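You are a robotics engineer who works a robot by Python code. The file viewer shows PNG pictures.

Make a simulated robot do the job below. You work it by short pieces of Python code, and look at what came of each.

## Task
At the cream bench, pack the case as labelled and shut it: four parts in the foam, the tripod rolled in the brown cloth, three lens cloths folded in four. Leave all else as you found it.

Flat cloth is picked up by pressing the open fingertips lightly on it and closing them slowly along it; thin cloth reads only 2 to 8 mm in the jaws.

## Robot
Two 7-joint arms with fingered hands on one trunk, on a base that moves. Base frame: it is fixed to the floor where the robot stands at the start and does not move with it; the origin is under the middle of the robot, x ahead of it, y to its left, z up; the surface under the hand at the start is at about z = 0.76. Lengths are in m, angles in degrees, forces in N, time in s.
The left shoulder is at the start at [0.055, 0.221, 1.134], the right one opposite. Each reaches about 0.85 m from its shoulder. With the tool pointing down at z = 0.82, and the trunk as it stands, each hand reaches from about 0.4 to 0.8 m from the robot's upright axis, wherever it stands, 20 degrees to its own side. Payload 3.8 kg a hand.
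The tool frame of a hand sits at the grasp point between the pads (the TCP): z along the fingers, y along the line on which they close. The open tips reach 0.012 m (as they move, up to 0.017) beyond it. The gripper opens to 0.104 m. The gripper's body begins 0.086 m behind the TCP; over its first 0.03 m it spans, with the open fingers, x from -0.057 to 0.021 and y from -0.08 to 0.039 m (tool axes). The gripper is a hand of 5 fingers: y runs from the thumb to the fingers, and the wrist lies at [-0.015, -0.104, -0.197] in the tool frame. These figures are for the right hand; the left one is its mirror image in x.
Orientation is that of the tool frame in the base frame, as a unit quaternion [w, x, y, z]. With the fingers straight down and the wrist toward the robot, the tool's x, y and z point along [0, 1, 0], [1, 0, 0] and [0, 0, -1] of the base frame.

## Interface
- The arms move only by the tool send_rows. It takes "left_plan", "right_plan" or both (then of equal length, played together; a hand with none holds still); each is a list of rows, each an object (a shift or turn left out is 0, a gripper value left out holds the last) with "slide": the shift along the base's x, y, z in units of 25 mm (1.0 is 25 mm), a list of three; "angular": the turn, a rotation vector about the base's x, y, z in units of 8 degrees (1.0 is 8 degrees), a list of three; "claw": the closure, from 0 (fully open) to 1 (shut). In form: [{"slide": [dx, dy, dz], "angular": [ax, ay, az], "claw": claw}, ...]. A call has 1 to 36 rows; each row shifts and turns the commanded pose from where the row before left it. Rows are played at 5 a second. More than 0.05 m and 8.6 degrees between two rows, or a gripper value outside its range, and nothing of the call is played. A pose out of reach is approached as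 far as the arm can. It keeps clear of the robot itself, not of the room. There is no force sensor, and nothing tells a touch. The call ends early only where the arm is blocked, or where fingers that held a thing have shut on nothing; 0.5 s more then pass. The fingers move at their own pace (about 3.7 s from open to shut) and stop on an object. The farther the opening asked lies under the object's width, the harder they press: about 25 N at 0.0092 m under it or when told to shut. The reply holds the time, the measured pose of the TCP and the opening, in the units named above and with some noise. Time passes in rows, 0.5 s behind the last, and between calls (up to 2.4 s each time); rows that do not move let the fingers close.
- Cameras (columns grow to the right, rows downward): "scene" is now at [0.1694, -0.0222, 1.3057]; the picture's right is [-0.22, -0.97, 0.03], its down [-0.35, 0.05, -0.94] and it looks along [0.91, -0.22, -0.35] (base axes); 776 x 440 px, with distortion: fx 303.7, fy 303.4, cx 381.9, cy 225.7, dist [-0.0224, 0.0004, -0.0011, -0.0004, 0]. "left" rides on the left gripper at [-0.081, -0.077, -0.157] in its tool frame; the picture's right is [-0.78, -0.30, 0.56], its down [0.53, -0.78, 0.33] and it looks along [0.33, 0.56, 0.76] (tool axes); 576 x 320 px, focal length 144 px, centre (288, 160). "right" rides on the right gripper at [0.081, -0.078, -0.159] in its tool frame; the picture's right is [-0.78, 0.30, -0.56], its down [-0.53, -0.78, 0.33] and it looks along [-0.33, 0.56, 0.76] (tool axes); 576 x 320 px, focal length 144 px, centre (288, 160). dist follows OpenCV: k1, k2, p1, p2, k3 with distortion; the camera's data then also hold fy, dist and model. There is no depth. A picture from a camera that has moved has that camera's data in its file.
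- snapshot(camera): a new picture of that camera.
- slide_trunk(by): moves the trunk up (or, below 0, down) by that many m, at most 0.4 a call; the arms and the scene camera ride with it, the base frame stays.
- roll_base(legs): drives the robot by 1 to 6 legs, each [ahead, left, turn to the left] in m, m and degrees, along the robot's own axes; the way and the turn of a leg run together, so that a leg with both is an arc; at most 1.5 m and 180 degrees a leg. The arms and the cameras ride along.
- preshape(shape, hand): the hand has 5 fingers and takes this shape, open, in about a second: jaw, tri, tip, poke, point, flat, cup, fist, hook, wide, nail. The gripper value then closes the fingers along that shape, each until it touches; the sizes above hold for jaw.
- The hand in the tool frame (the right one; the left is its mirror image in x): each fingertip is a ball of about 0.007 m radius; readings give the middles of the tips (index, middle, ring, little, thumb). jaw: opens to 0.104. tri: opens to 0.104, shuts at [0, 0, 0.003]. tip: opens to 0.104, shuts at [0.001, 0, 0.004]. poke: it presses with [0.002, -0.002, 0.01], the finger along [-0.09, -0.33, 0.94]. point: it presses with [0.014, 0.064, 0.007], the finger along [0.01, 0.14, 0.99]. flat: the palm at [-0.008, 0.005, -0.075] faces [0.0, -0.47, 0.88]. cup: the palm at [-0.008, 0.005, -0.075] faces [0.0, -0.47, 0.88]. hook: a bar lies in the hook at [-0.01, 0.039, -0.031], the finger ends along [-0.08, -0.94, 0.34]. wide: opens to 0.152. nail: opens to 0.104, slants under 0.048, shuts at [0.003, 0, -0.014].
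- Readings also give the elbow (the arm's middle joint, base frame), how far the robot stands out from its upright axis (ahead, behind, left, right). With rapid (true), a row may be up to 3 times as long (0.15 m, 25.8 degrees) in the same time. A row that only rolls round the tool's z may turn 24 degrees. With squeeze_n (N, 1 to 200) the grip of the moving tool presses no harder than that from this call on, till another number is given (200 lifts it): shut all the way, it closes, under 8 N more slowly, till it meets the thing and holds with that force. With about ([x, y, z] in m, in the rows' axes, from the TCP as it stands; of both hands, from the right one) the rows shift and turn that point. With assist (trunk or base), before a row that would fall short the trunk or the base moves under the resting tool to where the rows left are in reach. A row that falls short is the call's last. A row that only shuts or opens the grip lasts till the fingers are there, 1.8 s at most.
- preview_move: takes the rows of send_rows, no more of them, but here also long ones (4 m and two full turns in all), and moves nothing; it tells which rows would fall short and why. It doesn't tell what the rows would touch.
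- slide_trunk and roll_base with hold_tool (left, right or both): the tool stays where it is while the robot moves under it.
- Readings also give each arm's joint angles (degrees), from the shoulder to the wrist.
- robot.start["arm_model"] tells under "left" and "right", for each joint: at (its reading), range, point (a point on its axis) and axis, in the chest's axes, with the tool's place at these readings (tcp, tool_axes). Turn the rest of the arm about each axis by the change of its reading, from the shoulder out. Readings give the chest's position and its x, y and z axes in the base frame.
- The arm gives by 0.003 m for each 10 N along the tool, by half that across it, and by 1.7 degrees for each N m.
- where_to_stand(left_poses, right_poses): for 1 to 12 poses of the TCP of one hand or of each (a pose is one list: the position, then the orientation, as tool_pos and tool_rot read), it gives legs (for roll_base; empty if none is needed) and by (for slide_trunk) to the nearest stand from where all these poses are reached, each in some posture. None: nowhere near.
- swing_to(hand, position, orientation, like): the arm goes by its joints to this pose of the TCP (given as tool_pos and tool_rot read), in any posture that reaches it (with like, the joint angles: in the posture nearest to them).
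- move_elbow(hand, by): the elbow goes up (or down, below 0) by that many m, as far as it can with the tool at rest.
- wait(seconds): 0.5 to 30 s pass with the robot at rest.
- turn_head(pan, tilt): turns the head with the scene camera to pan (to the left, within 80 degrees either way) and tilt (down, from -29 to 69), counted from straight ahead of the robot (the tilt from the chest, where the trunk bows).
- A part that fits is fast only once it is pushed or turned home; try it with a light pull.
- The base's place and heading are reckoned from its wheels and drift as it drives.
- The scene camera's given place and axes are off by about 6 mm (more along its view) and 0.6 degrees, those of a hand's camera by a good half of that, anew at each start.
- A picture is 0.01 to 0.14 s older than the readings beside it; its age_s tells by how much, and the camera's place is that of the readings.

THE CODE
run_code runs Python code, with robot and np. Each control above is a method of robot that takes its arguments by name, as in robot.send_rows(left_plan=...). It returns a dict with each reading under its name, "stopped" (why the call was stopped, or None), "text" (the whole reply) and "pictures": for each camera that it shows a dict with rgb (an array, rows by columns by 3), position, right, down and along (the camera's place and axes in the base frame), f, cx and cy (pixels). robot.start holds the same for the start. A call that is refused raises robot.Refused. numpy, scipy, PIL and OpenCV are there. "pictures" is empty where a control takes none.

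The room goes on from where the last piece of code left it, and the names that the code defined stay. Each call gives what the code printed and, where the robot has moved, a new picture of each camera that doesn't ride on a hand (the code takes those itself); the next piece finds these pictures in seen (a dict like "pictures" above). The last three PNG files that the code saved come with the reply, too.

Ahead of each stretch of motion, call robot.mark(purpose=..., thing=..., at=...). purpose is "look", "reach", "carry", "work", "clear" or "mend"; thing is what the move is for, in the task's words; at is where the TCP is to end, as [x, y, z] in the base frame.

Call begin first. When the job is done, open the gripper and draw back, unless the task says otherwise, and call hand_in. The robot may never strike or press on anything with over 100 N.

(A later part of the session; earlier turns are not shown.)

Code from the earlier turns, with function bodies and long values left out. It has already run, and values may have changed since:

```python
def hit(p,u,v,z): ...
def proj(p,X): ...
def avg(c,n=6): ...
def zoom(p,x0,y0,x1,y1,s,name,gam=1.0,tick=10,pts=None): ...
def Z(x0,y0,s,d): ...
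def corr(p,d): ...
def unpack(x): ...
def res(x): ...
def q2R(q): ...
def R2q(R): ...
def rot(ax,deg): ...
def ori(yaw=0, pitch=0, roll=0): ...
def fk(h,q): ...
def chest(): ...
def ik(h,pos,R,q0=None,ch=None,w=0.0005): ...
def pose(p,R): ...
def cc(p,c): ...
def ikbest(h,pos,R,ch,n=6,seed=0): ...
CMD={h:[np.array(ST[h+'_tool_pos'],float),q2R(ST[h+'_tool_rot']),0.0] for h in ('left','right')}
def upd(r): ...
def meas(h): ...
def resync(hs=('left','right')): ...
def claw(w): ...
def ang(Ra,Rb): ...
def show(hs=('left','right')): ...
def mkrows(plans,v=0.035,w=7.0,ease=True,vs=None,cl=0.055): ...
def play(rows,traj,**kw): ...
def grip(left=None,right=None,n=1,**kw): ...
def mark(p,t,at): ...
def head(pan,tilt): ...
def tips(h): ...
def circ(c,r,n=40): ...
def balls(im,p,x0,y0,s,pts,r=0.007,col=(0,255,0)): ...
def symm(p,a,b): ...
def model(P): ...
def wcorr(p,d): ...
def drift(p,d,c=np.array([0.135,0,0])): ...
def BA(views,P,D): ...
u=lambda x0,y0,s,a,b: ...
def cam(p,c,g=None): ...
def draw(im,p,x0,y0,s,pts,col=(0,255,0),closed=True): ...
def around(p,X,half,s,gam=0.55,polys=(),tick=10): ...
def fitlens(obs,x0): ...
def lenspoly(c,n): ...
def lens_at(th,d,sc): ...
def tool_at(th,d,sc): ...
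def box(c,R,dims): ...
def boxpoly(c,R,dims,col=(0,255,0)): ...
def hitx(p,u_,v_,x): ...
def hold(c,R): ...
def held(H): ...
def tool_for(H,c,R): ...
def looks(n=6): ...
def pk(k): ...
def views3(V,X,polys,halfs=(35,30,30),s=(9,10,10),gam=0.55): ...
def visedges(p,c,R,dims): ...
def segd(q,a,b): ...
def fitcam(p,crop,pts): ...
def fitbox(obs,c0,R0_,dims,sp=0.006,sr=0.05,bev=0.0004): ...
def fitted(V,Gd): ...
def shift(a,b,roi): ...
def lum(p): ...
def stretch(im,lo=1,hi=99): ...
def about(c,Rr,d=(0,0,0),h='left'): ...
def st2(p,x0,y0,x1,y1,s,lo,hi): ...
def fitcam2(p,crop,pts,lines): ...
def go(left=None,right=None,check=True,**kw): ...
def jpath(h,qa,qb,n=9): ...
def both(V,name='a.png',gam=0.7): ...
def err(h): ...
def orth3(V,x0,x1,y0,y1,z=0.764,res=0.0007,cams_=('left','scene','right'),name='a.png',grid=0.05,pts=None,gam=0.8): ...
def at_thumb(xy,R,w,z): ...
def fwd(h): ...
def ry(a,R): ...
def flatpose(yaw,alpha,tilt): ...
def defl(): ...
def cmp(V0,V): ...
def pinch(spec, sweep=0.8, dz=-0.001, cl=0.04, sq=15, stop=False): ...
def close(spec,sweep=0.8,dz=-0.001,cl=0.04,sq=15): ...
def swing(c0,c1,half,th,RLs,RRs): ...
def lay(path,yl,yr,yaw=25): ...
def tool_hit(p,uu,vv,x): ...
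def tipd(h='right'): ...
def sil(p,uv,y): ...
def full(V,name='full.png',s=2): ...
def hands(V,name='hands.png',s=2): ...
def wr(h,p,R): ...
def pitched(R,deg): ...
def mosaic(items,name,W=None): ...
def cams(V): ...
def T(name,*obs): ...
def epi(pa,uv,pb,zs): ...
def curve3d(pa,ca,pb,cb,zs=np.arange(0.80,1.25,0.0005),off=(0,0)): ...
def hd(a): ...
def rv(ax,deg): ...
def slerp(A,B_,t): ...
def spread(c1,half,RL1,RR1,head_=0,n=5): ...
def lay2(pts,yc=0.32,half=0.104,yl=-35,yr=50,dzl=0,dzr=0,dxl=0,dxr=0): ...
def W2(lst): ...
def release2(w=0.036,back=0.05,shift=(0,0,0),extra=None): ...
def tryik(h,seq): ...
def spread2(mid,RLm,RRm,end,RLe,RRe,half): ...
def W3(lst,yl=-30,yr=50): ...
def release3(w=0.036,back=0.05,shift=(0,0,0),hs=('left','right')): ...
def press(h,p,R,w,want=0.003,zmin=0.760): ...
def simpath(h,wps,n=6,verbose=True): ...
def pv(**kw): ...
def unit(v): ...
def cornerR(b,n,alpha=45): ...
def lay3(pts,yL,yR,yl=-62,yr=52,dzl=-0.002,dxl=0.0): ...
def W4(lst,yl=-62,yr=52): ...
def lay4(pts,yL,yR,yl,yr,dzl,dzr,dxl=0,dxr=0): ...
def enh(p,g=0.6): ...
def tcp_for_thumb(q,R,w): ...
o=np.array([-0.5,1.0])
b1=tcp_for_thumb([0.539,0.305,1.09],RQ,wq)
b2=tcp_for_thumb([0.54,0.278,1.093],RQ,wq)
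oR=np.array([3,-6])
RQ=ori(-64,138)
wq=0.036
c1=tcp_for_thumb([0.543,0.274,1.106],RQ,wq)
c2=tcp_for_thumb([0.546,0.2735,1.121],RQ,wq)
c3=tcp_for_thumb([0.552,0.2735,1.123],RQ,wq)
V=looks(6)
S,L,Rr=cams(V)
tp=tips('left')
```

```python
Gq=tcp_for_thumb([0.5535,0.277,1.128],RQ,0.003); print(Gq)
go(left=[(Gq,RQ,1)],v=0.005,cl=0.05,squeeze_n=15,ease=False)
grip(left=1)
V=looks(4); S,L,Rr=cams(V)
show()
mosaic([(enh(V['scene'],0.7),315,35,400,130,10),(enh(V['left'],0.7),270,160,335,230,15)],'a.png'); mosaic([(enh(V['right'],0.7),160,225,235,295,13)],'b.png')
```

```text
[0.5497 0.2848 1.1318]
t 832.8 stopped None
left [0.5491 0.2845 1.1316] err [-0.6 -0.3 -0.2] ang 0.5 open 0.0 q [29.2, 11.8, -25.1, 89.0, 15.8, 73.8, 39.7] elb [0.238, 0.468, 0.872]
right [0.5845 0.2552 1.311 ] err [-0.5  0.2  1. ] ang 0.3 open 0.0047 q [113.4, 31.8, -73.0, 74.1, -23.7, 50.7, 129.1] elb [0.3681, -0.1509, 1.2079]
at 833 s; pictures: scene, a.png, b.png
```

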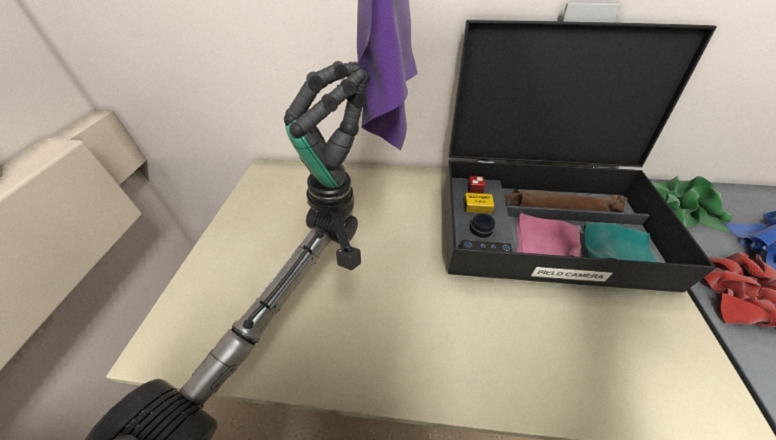

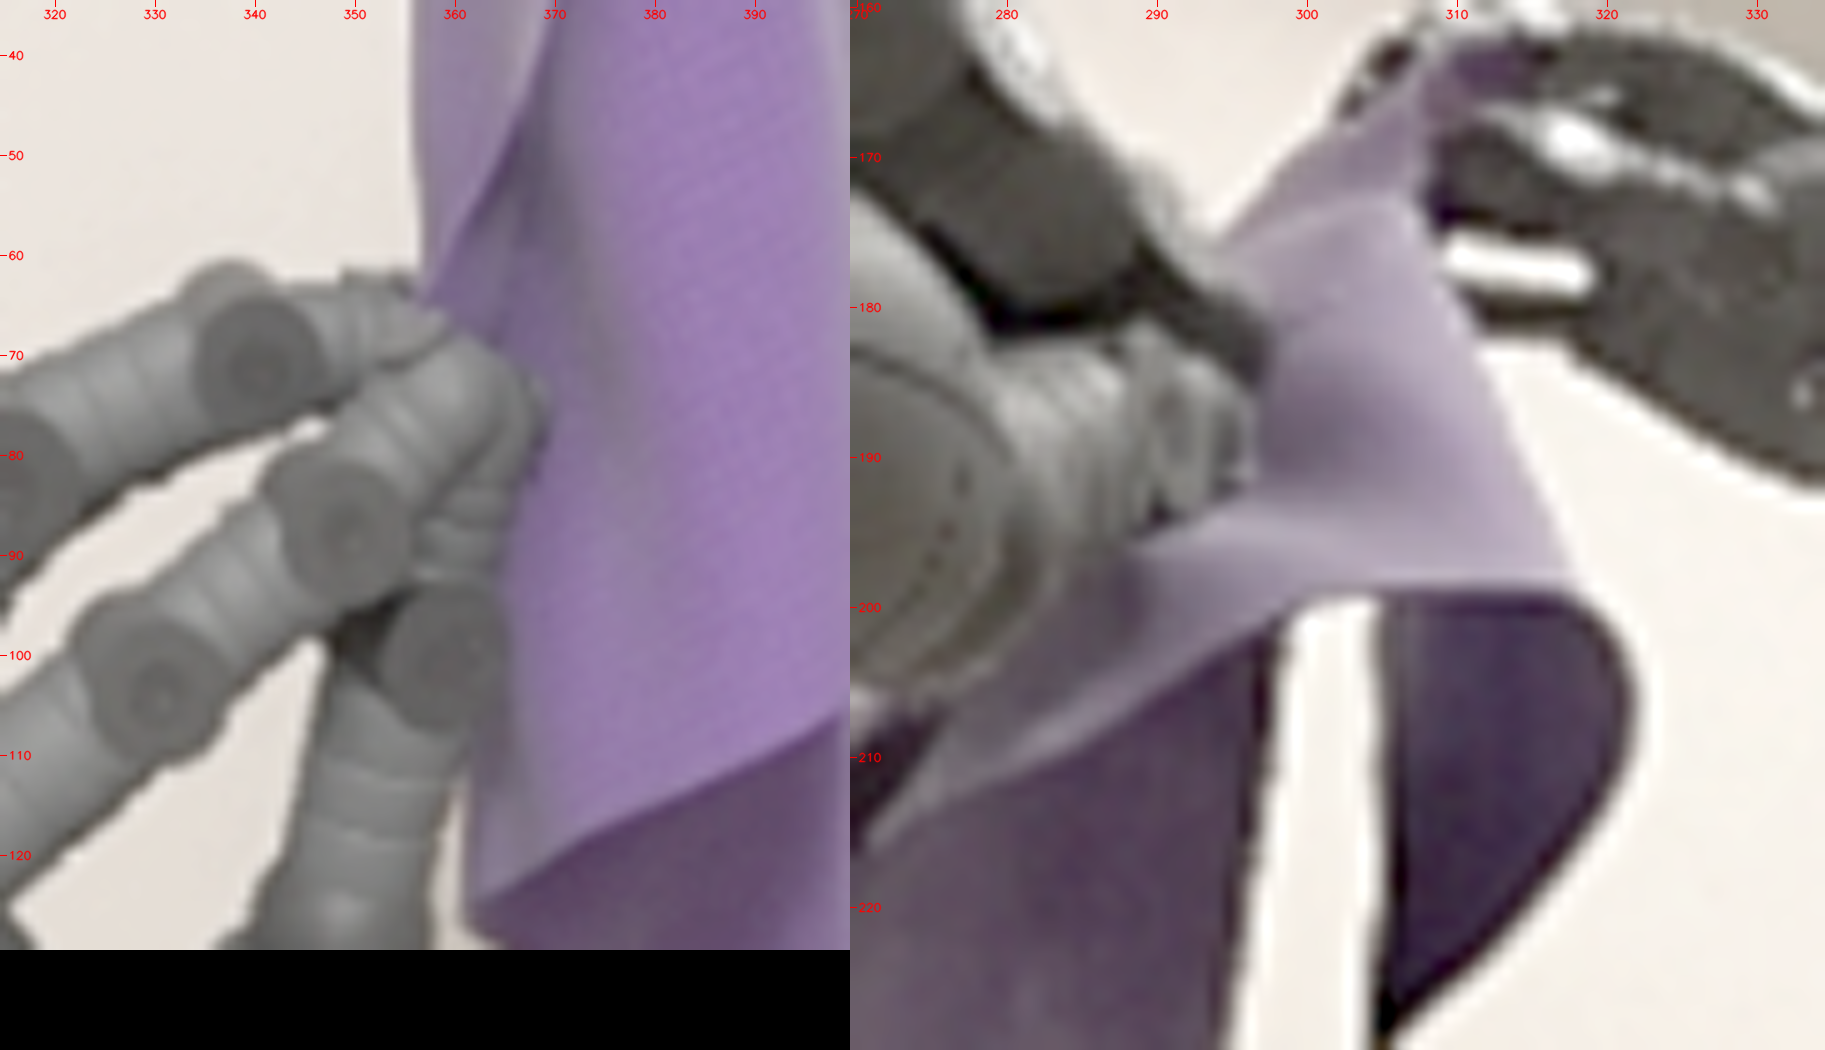

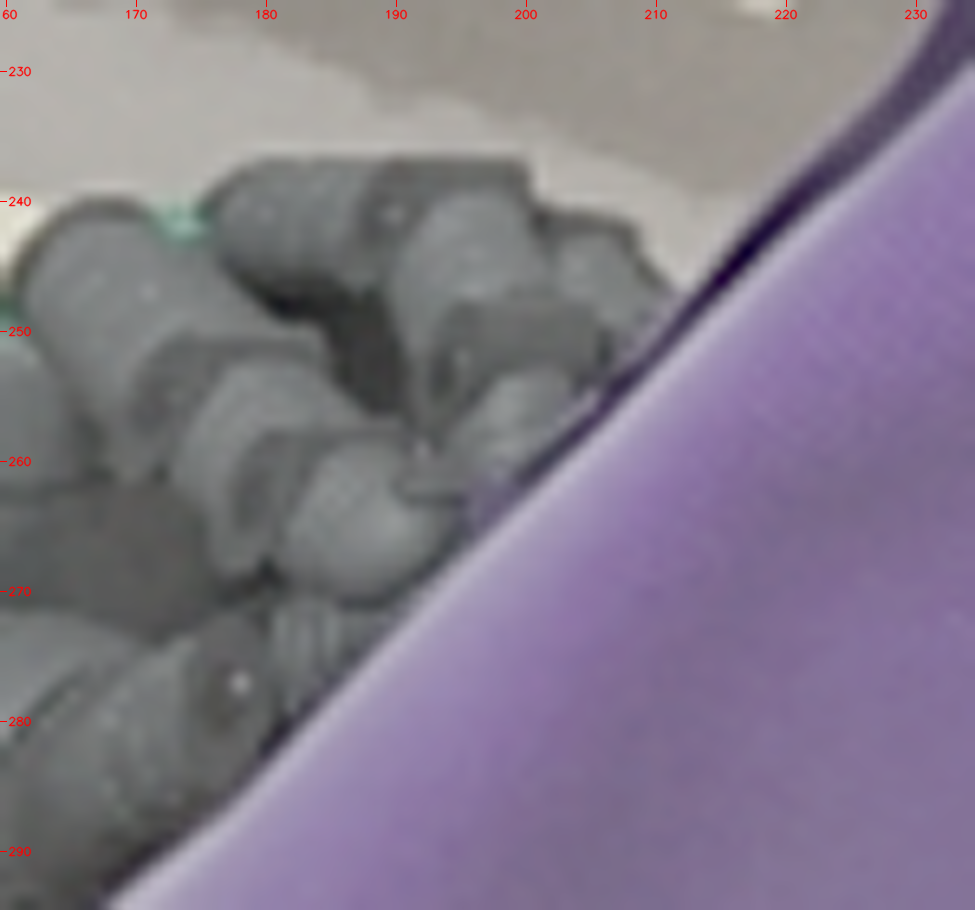

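```python
mark('mend','purple lens cloth',c3)
go(left=[(tcp_for_thumb([0.553,0.276,1.125],RQ,0.034),RQ,claw(0.034))],v=0.005,cl=0.055,ease=False)
V=looks(6); S,L,Rr=cams(V)
show(['left']); tp=tips('left')
for k in (0,1,4): print(k,tp[k],proj(S,tp[k]),proj(L,tp[k]),proj(Rr,tp[k]))
mosaic([(enh(V['scene'],0.7),315,35,400,130,10),(enh(V['left'],0.7),270,160,335,230,15)],'a.png'); mosaic([(enh(V['right'],0.7),160,225,235,295,13)],'b.png')
```

```text
t 834.7 stopped None
left [0.5437 0.2939 1.1389] err [-0.4 -0.3 -0.3] ang 0.5 open 0.0312 q [28.1, 13.2, -24.1, 91.7, 16.4, 72.4, 40.1] elb [0.233, 0.4749, 0.8708]
0 [0.5314 0.3052 1.1583] [[329.1064  52.9637]] [[291.5178 168.1161]] [[194.8013 232.1956]]
1 [0.5466 0.3128 1.1576] [[325.6673  48.6056]] [[282.562  173.9788]] [[205.2185 232.3423]]
4 [0.5534 0.275  1.1245] [[366.2046  81.0313]] [[299.306  201.7149]] [[190.178  270.3785]]
at 835 s; pictures: scene, a.png, b.png
```

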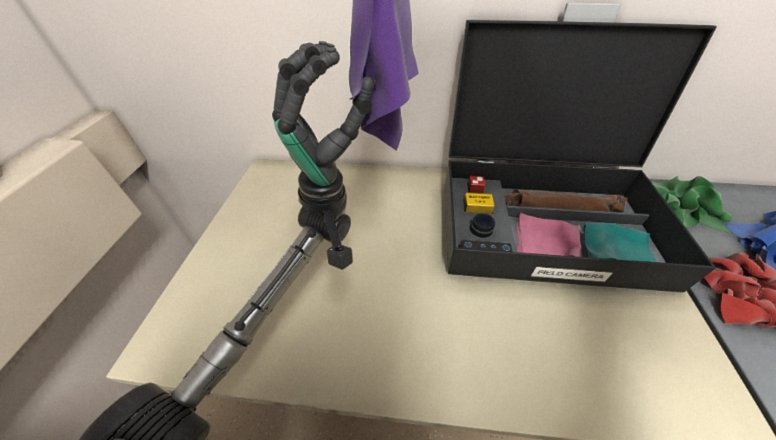

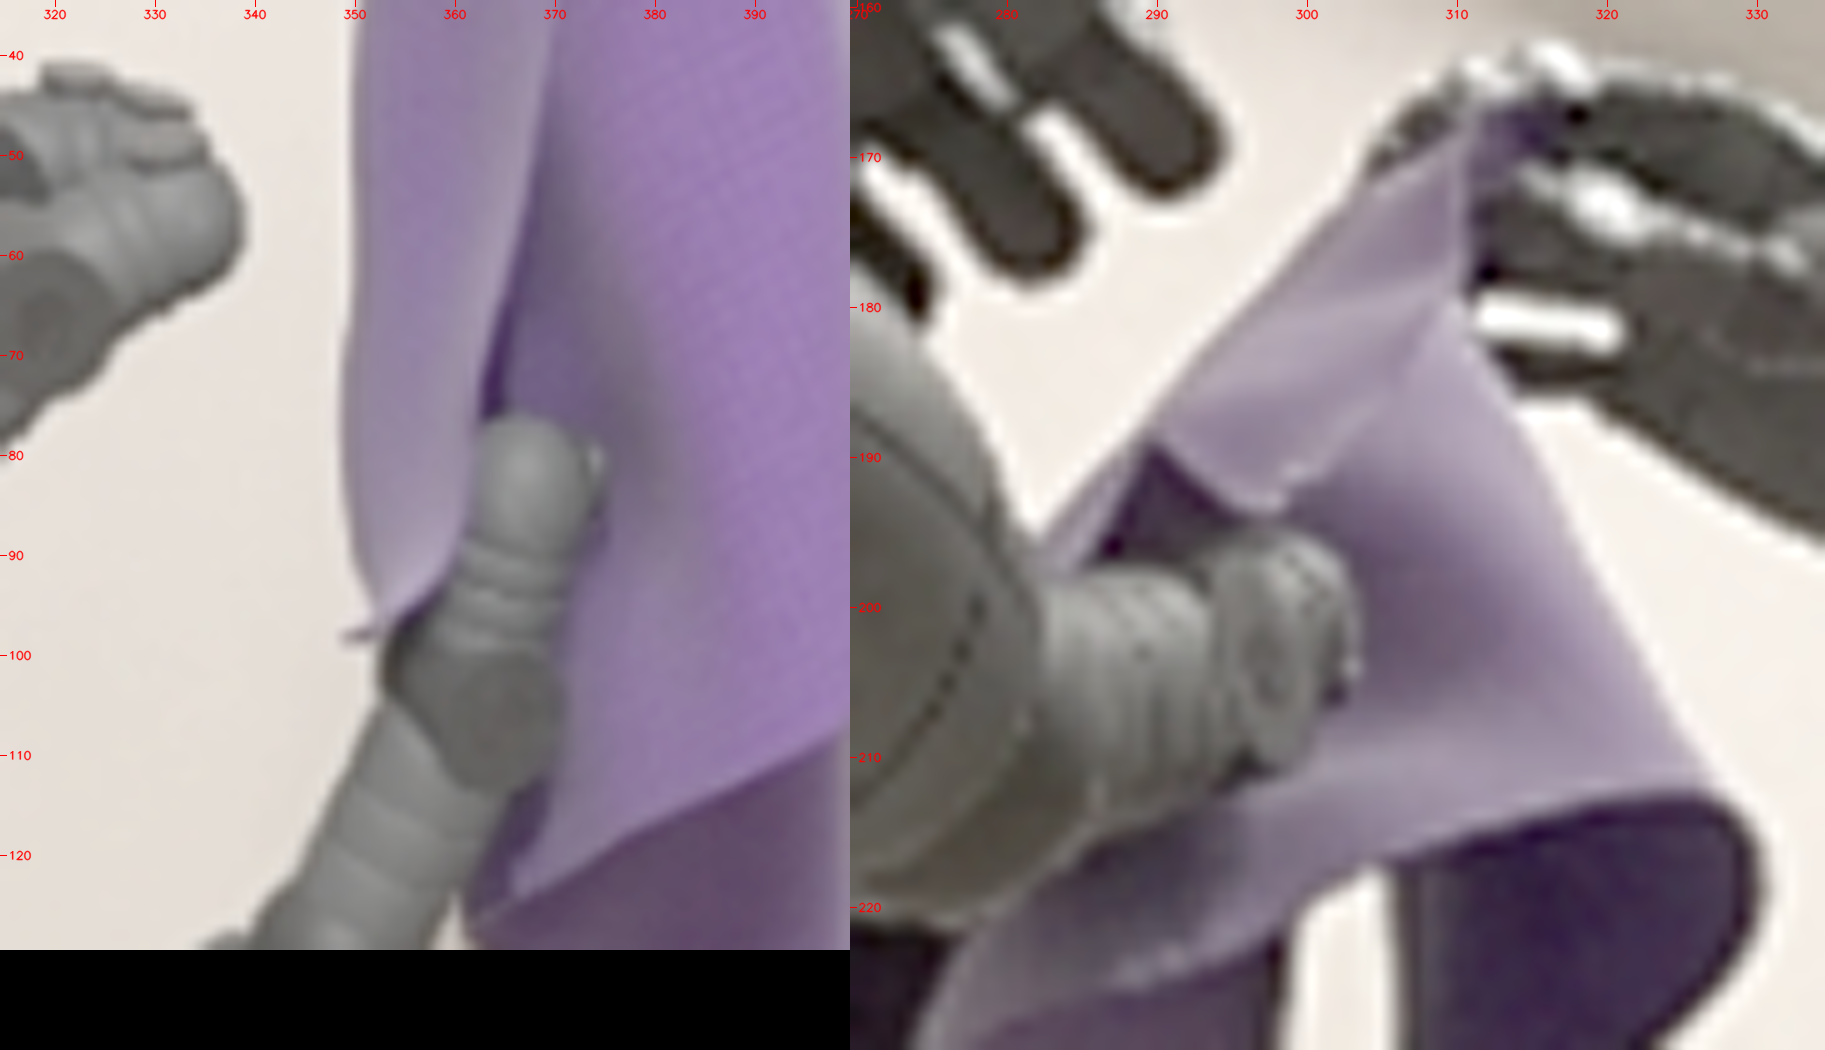

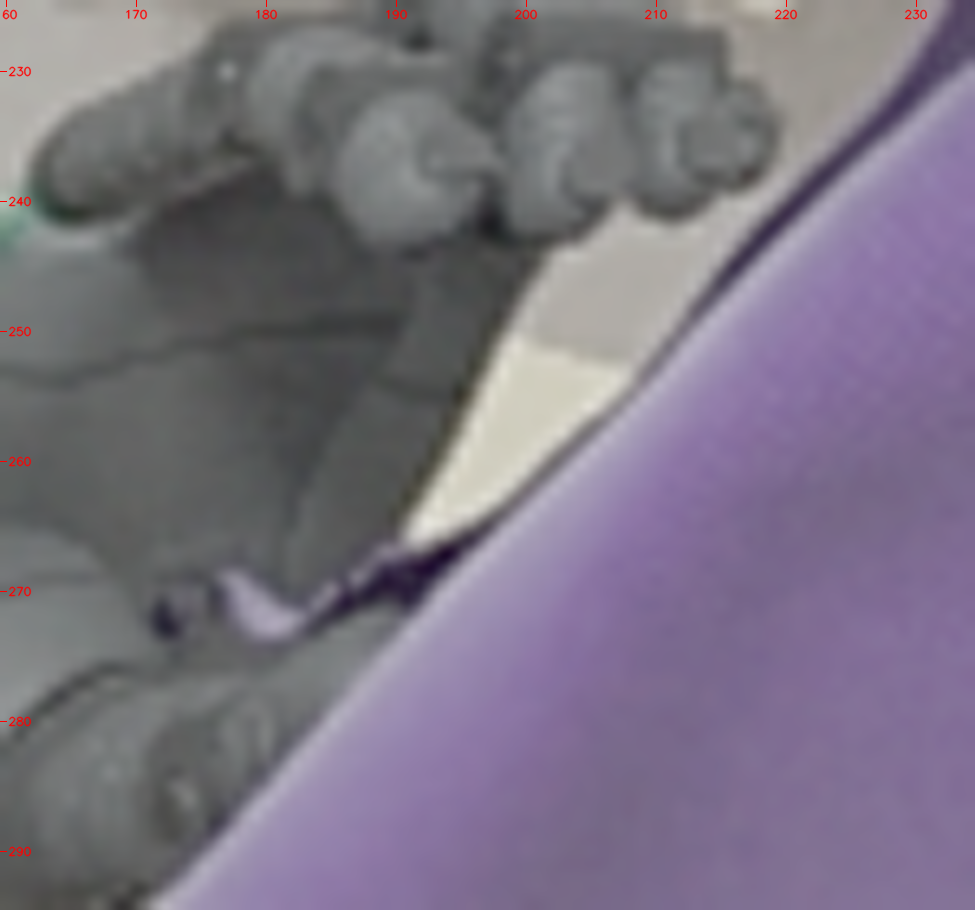

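```python
V=looks(3); S,L,Rr=cams(V)
show(['left','right'])
print(tips('left'))
full(V); hands(V)
```

```text
t 834.7 stopped None
left [0.5437 0.2939 1.1389] err [-0.4 -0.3 -0.3] ang 0.5 open 0.0312 q [28.1, 13.2, -24.1, 91.7, 16.4, 72.4, 40.1] elb [0.233, 0.4749, 0.8708]
right [0.5845 0.2552 1.311 ] err [-0.5  0.2  1. ] ang 0.3 open 0.0047 q [113.4, 31.8, -73.0, 74.1, -23.7, 50.7, 129.1] elb [0.3681, -0.1509, 1.2079]
[[0.5314 0.3052 1.1583]
 [0.5466 0.3128 1.1576]
 [0.5608 0.3223 1.1555]
 [0.57   0.3375 1.1477]
 [0.5534 0.275  1.1245]]
at 835 s; pictures: full.png, hands.png
```

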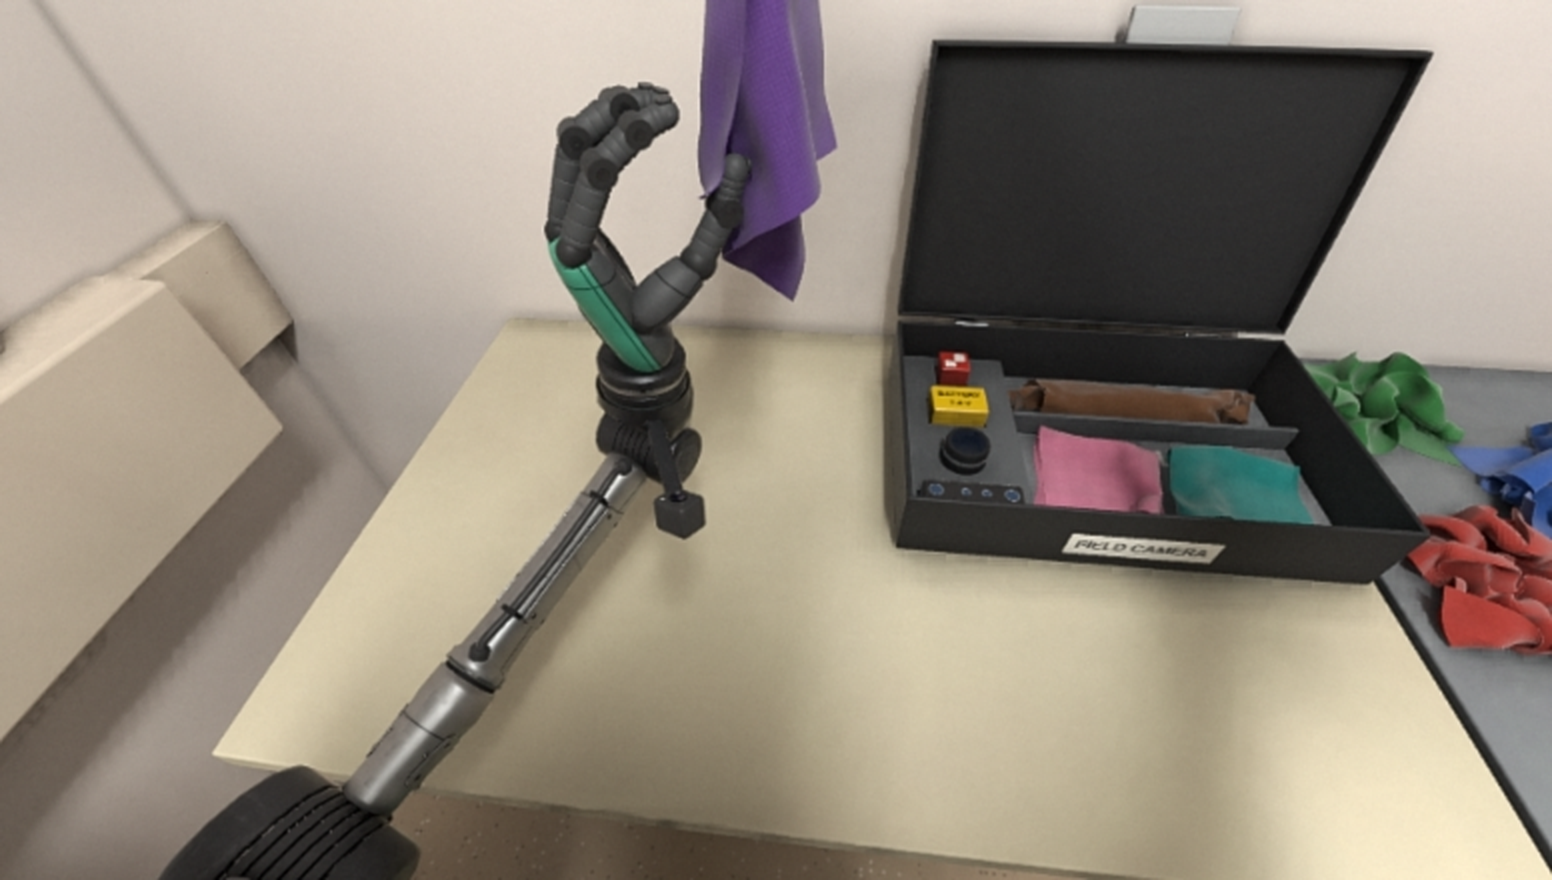

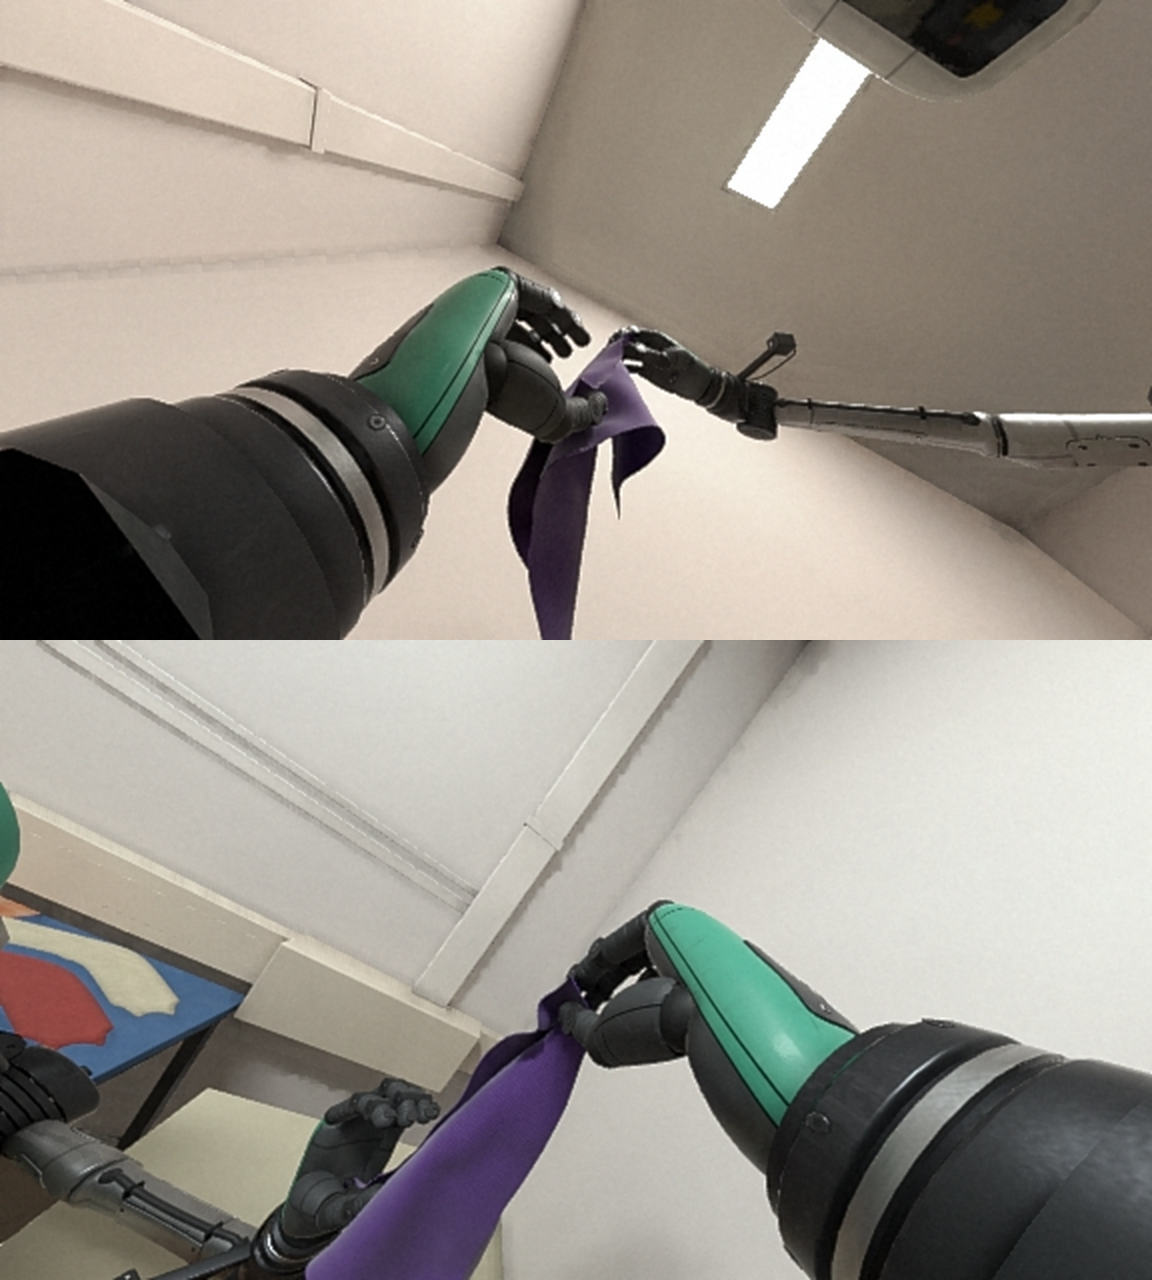

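```python
mosaic([(V['scene'],310,20,440,160,6),(V['left'],250,150,350,270,7)],'a.png')
print(RQ)
th=tips('left')[4]
for nm,c in (('S',S),('L',L)):
    print(nm,[np.round(proj(c,p),1) for p in tips('left')])
    print(nm, np.round(proj(c,np.array([0.563,0.277,1.126])),1))
```

```text
[[ 0.8988 -0.3258  0.2933]
 [ 0.4384  0.6679 -0.6014]
 [ 0.      0.6691  0.7431]]
S [array([[329.1,  52.9]]), array([[325.7,  48.6]]), array([[320.7,  46.3]]), array([[310.5,  51.3]]), array([[366.2,  81. ]])]
S [[365.8  76.1]]
L [array([[291.6, 168. ]]), array([[282.6, 173.9]]), array([[273. , 178.7]]), array([[260.3, 180.5]]), array([[299.3, 201.6]])]
L [[294.8 205.5]]
at 835 s; pictures: a.png
```

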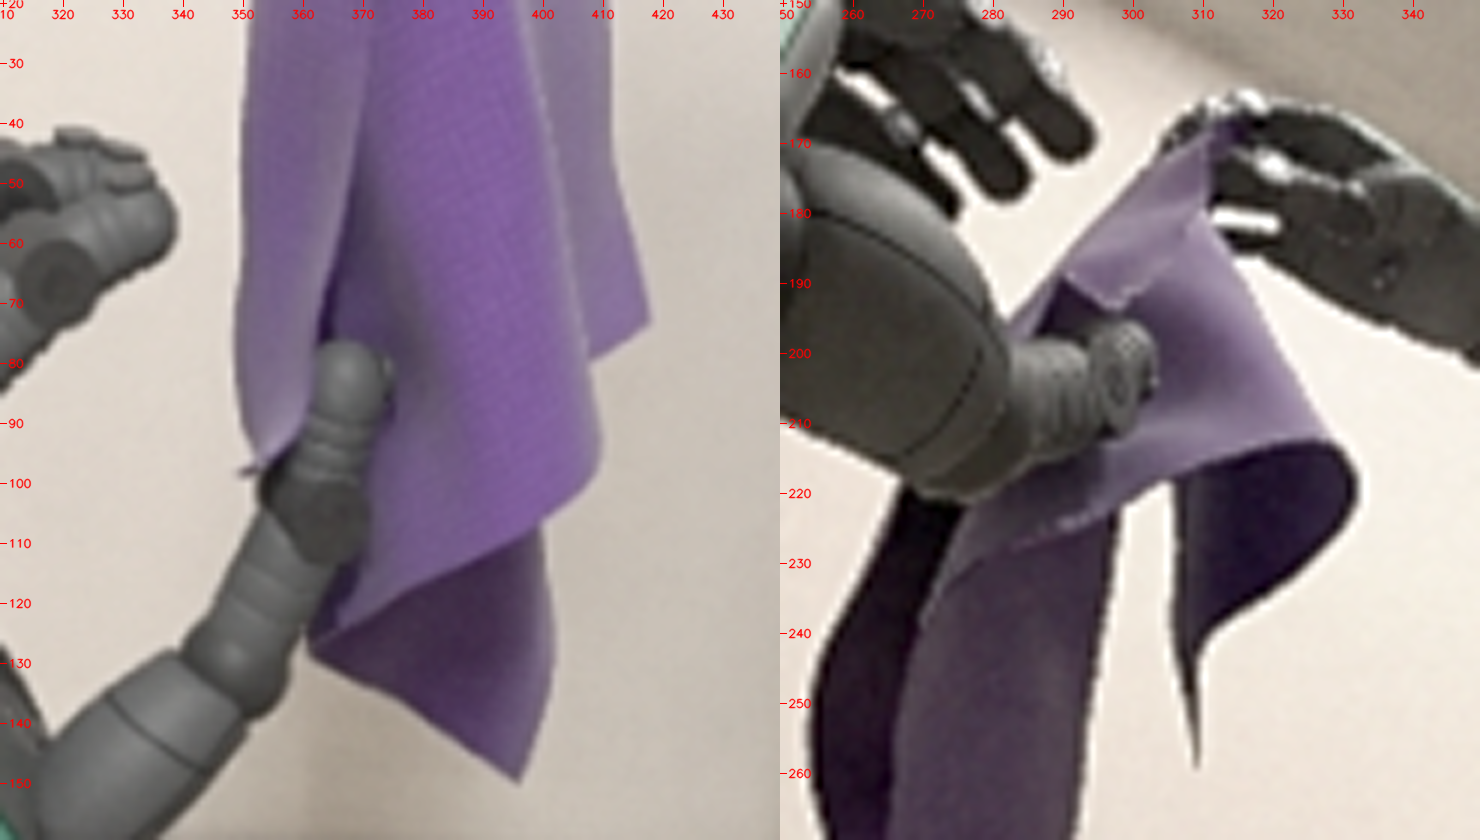

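```python
T('tip',(S,349.5,98),(L,297.5,193.5))
T('tip2',(S,353,97),(L,297.5,193.5))
T('tip3',(S,349.5,98),(L,290,188.5))
T('tip4',(S,353,97),(L,290,188.5))
edgeS=[(353,97),(359,92),(361,84),(364,66),(368,48),(371,25)]
try:
    print(curve3d(S,edgeS,L,[(297.5,193.5),(302,190),(310,182),(311,168)],np.arange(1.08,1.3,0.001)))
except Exception as e: print(e)
mosaic([(V['right'],140,240,240,320,8)],'b.png')
print([np.round(proj(Rr,p),1) for p in tips('left')])
```

```text
tip [0.5364 0.2874 1.1124] [[3.2, 0.6], [-2.2, -2.0]]
tip2 [0.5375 0.2856 1.1134] [[1.6, 0.3], [-1.1, -1.0]]
tip3 [0.5371 0.2929 1.1127] [[-1.6, -0.2], [1.1, 1.0]]
tip4 [0.5381 0.291  1.1136] [[-3.3, -0.4], [2.2, 2.0]]
[[0.5119 0.281  1.125  0.4031]
 [0.5262 0.2778 1.124  0.0546]
 [0.5263 0.2752 1.132  0.5314]
 [0.5321 0.2722 1.147  0.7852]
 [0.5389 0.2686 1.161  1.6914]
 [0.5478 0.2663 1.178  1.4854]]
[array([[194.8, 232.2]]), array([[205.2, 232.3]]), array([[213.8, 232.1]]), array([[217.9, 231. ]]), array([[190.2, 270.4]])]
at 835 s; pictures: b.png
```

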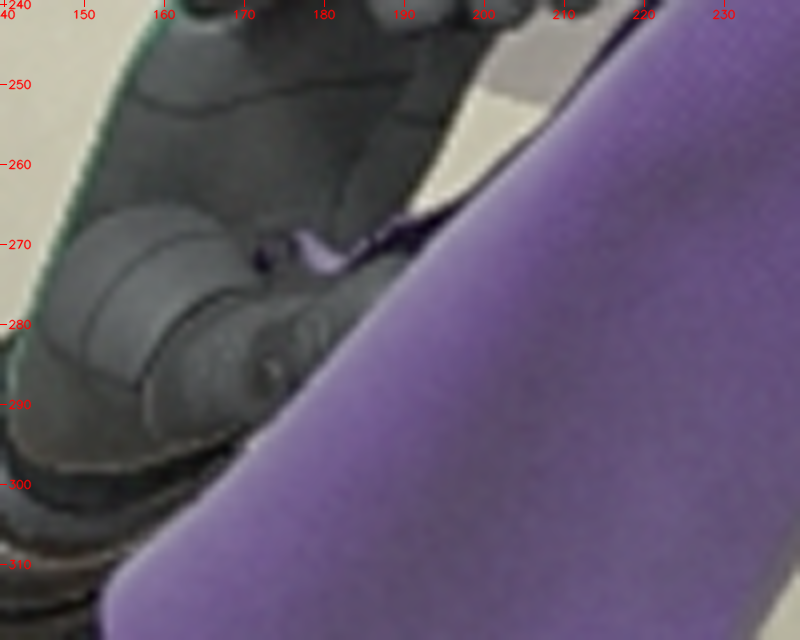

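```python
RQ2=ori(-72,138)
tp=tcp_for_thumb(np.array([0.567,0.278,1.126]),RQ2,0.031)
mark('reach','purple lens cloth corner',tp)
go(left=[(tp,RQ2,CMD['left'][2])],v=0.005,w=3)
V=looks(3); S,L,Rr=cams(V)
show(['left']); print(tips('left'))
mosaic([(V['scene'],310,20,440,160,5),(V['left'],250,150,350,270,6),(V['right'],150,220,250,320,6)],'a.png')
```

```text
t 836.2 stopped None
left [0.5606 0.2961 1.1384] err [-0.5 -0.1 -0.8] ang 0.5 open 0.0331 q [33.1, 13.5, -25.9, 85.3, 18.3, 75.2, 48.3] elb [0.255, 0.476, 0.8832]
[[0.55   0.309  1.1578]
 [0.5661 0.3144 1.1571]
 [0.5815 0.3218 1.155 ]
 [0.5929 0.3368 1.1477]
 [0.5675 0.2761 1.124 ]]
at 836 s; pictures: scene, a.png
```

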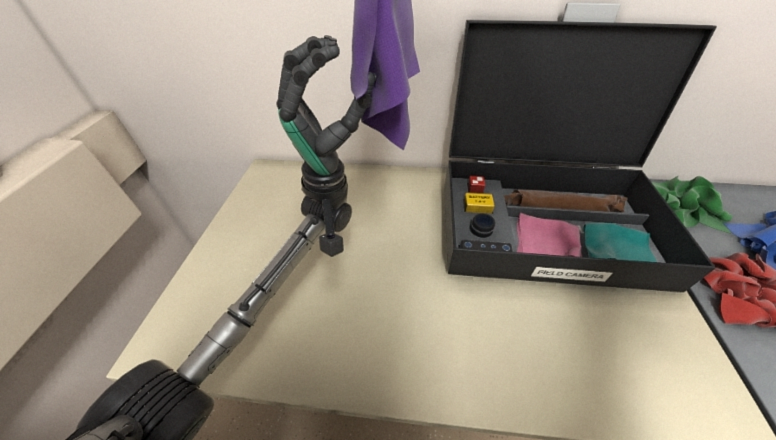

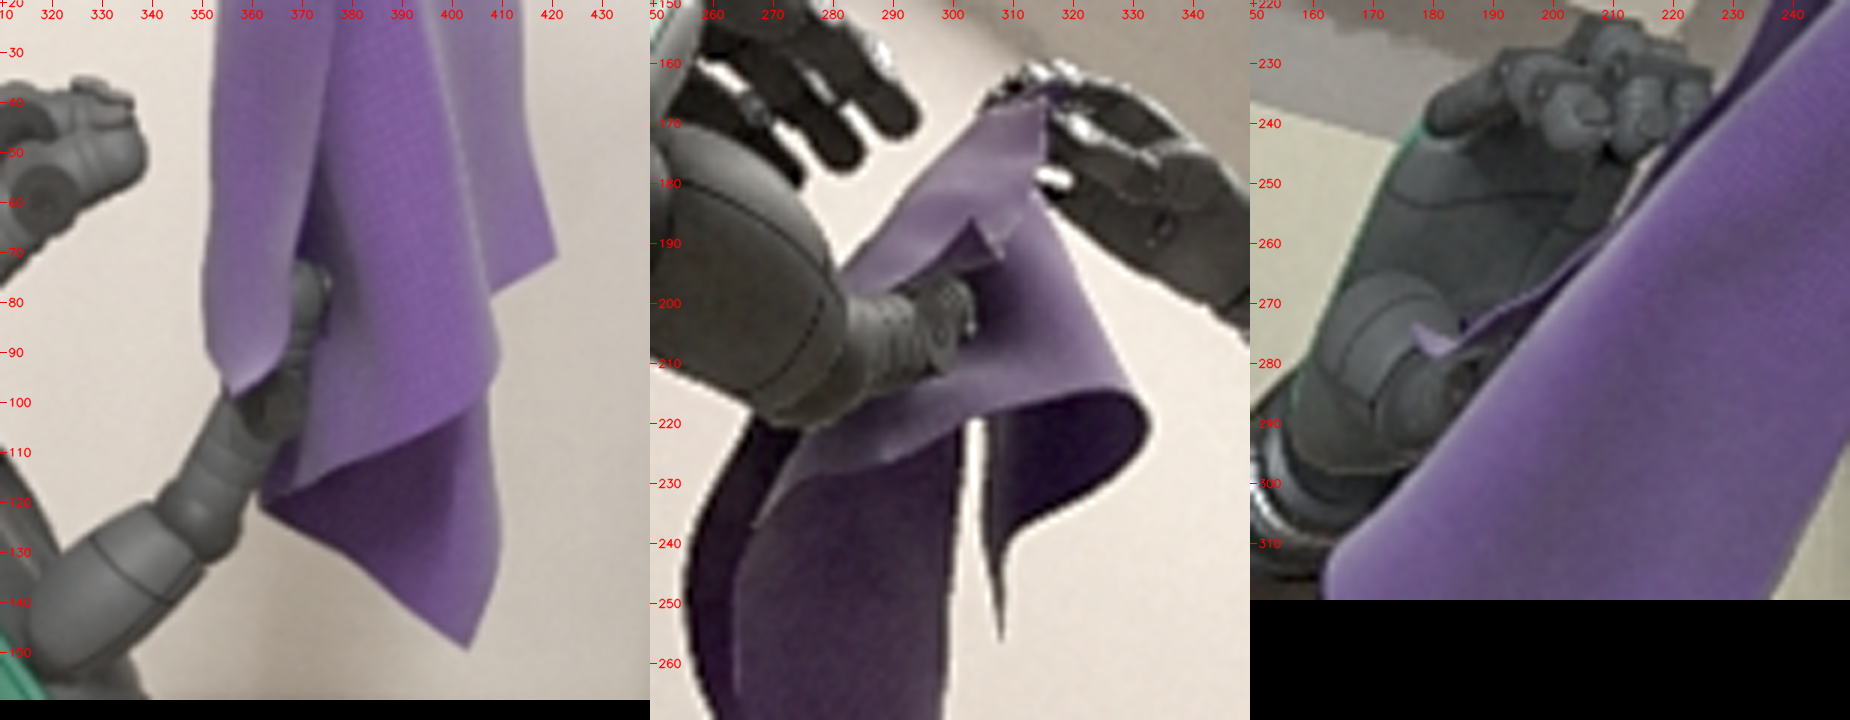

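```python
T('tip',(S,356.5,99),(L,303,186),(Rr,176.5,273.5))
T('bend',(S,366,90),(L,308,192.5),(Rr,181,278.5))
T('thumb',(S,370,76),(L,299,201))
print(curve3d(S,[(366,90),(368,78),(370,64),(373,47),(376,25)],L,[(308,192.5),(312,186),(315,176),(315.5,166)],np.arange(1.08,1.3,0.001)))
```

```text
tip [0.5404 0.2848 1.1087] [[-0.3, 1.4], [1.9, 3.3], [1.6, -3.7]]
bend [0.5471 0.2742 1.1161] [[0.5, 1.3], [1.4, 3.0], [1.4, -4.3]]
thumb [0.5674 0.275  1.1251] [[-1.6, -0.5], [1.0, 1.1]]
[[0.5459 0.2744 1.118  2.4701]
 [0.55   0.2723 1.129  1.891 ]
 [0.5557 0.2705 1.141  0.8425]
 [0.5629 0.2678 1.155  0.0858]
 [0.5653 0.2644 1.174  0.1605]]
at 836 s; pictures: none, as the robot has not moved
```

```python
thumb=np.array([0.567,0.277,1.125])
tp=tcp_for_thumb(thumb,RQ2,0.003)
mark('reach','purple lens cloth corner',tp)
go(left=[(tp,RQ2,1)],v=0.005,cl=0.05,squeeze_n=15,ease=False)
grip(left=1)
V=looks(3); S,L,Rr=cams(V)
show(['left','right']); print(tips('left'))
mosaic([(V['scene'],310,20,440,160,5),(V['left'],250,150,350,270,6),(V['right'],150,220,250,320,6)],'a.png')
```

```text
t 838.8 stopped None
left [0.5635 0.2851 1.1281] err [-0.8 -0.2 -0.7] ang 0.2 open 0.0 q [33.9, 12.0, -27.0, 82.4, 17.6, 77.0, 48.2] elb [0.2591, 0.4681, 0.8831]
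right [0.5846 0.2552 1.3109] err [-0.4  0.2  0.9] ang 0.3 open 0.0047 q [113.4, 31.8, -73.0, 74.1, -23.7, 50.7, 129.1] elb [0.3681, -0.1509, 1.2079]
[[0.5581 0.2832 1.1341]
 [0.5742 0.2866 1.1338]
 [0.5895 0.2933 1.128 ]
 [0.6006 0.3071 1.1188]
 [0.5663 0.2778 1.1265]]
at 839 s; pictures: scene, a.png
```

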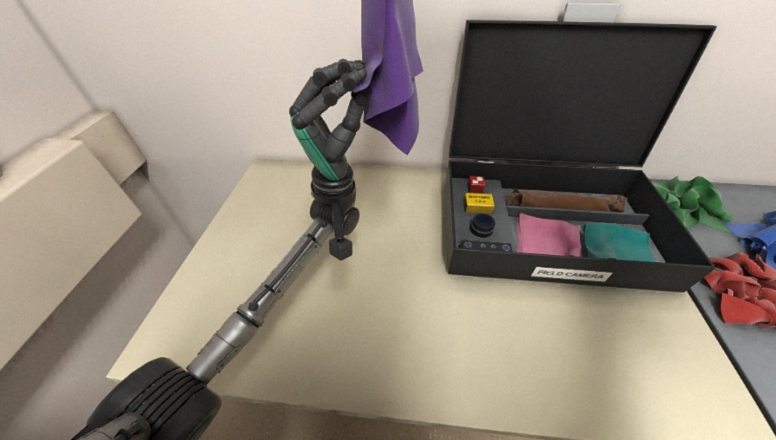

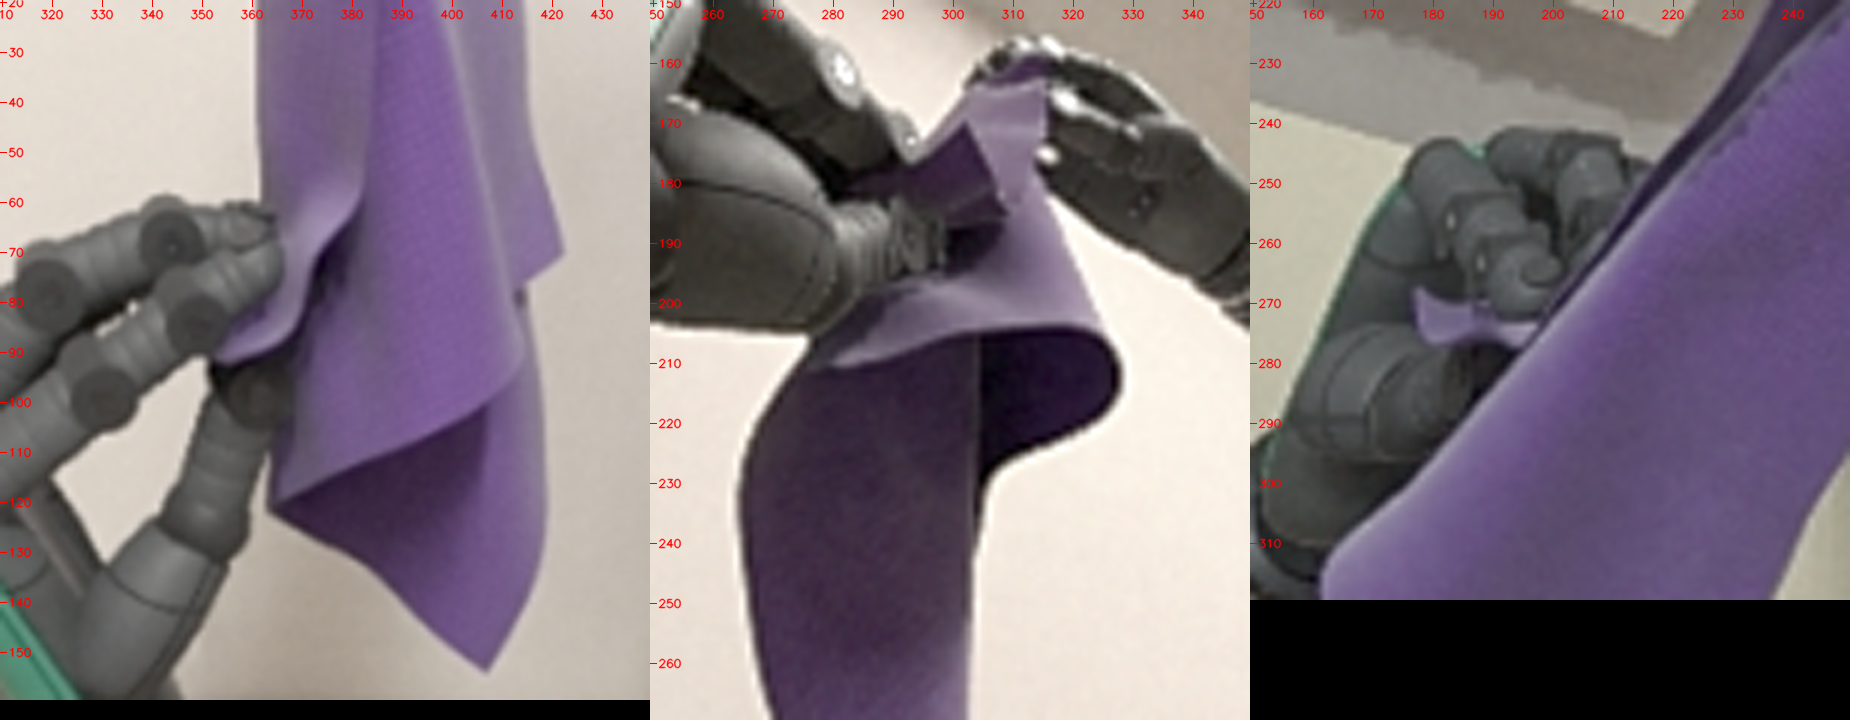

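```python
mark('work','purple lens cloth: spread',[0.53,0.325,1.14])
go(left=[(np.array([0.535,0.32,1.142]),ori(-66,134),1)],v=0.008,w=3)
V=looks(3); S,L,Rr=cams(V)
show(['left','right']); print(tips('left'))
mosaic([(V['scene'],290,0,440,160,4),(V['left'],250,130,350,270,6),(V['right'],130,200,250,320,5)],'a.png')
```

```text
t 840.8 stopped None
left [0.5341 0.3202 1.1414] err [-0.9  0.2 -0.6] ang 0.3 open 0.0 q [25.1, 19.5, -21.9, 97.1, 18.1, 69.1, 44.1] elb [0.217, 0.5071, 0.873]
right [0.5845 0.2553 1.311 ] err [-0.5  0.3  1. ] ang 0.3 open 0.0047 q [113.4, 31.8, -73.0, 74.1, -23.7, 50.7, 129.1] elb [0.3681, -0.1509, 1.2079]
[[0.5291 0.3173 1.1474]
 [0.5452 0.3229 1.1457]
 [0.5591 0.3312 1.1413]
 [0.5684 0.3466 1.1327]
 [0.5367 0.3139 1.1402]]
at 841 s; pictures: scene, a.png
```

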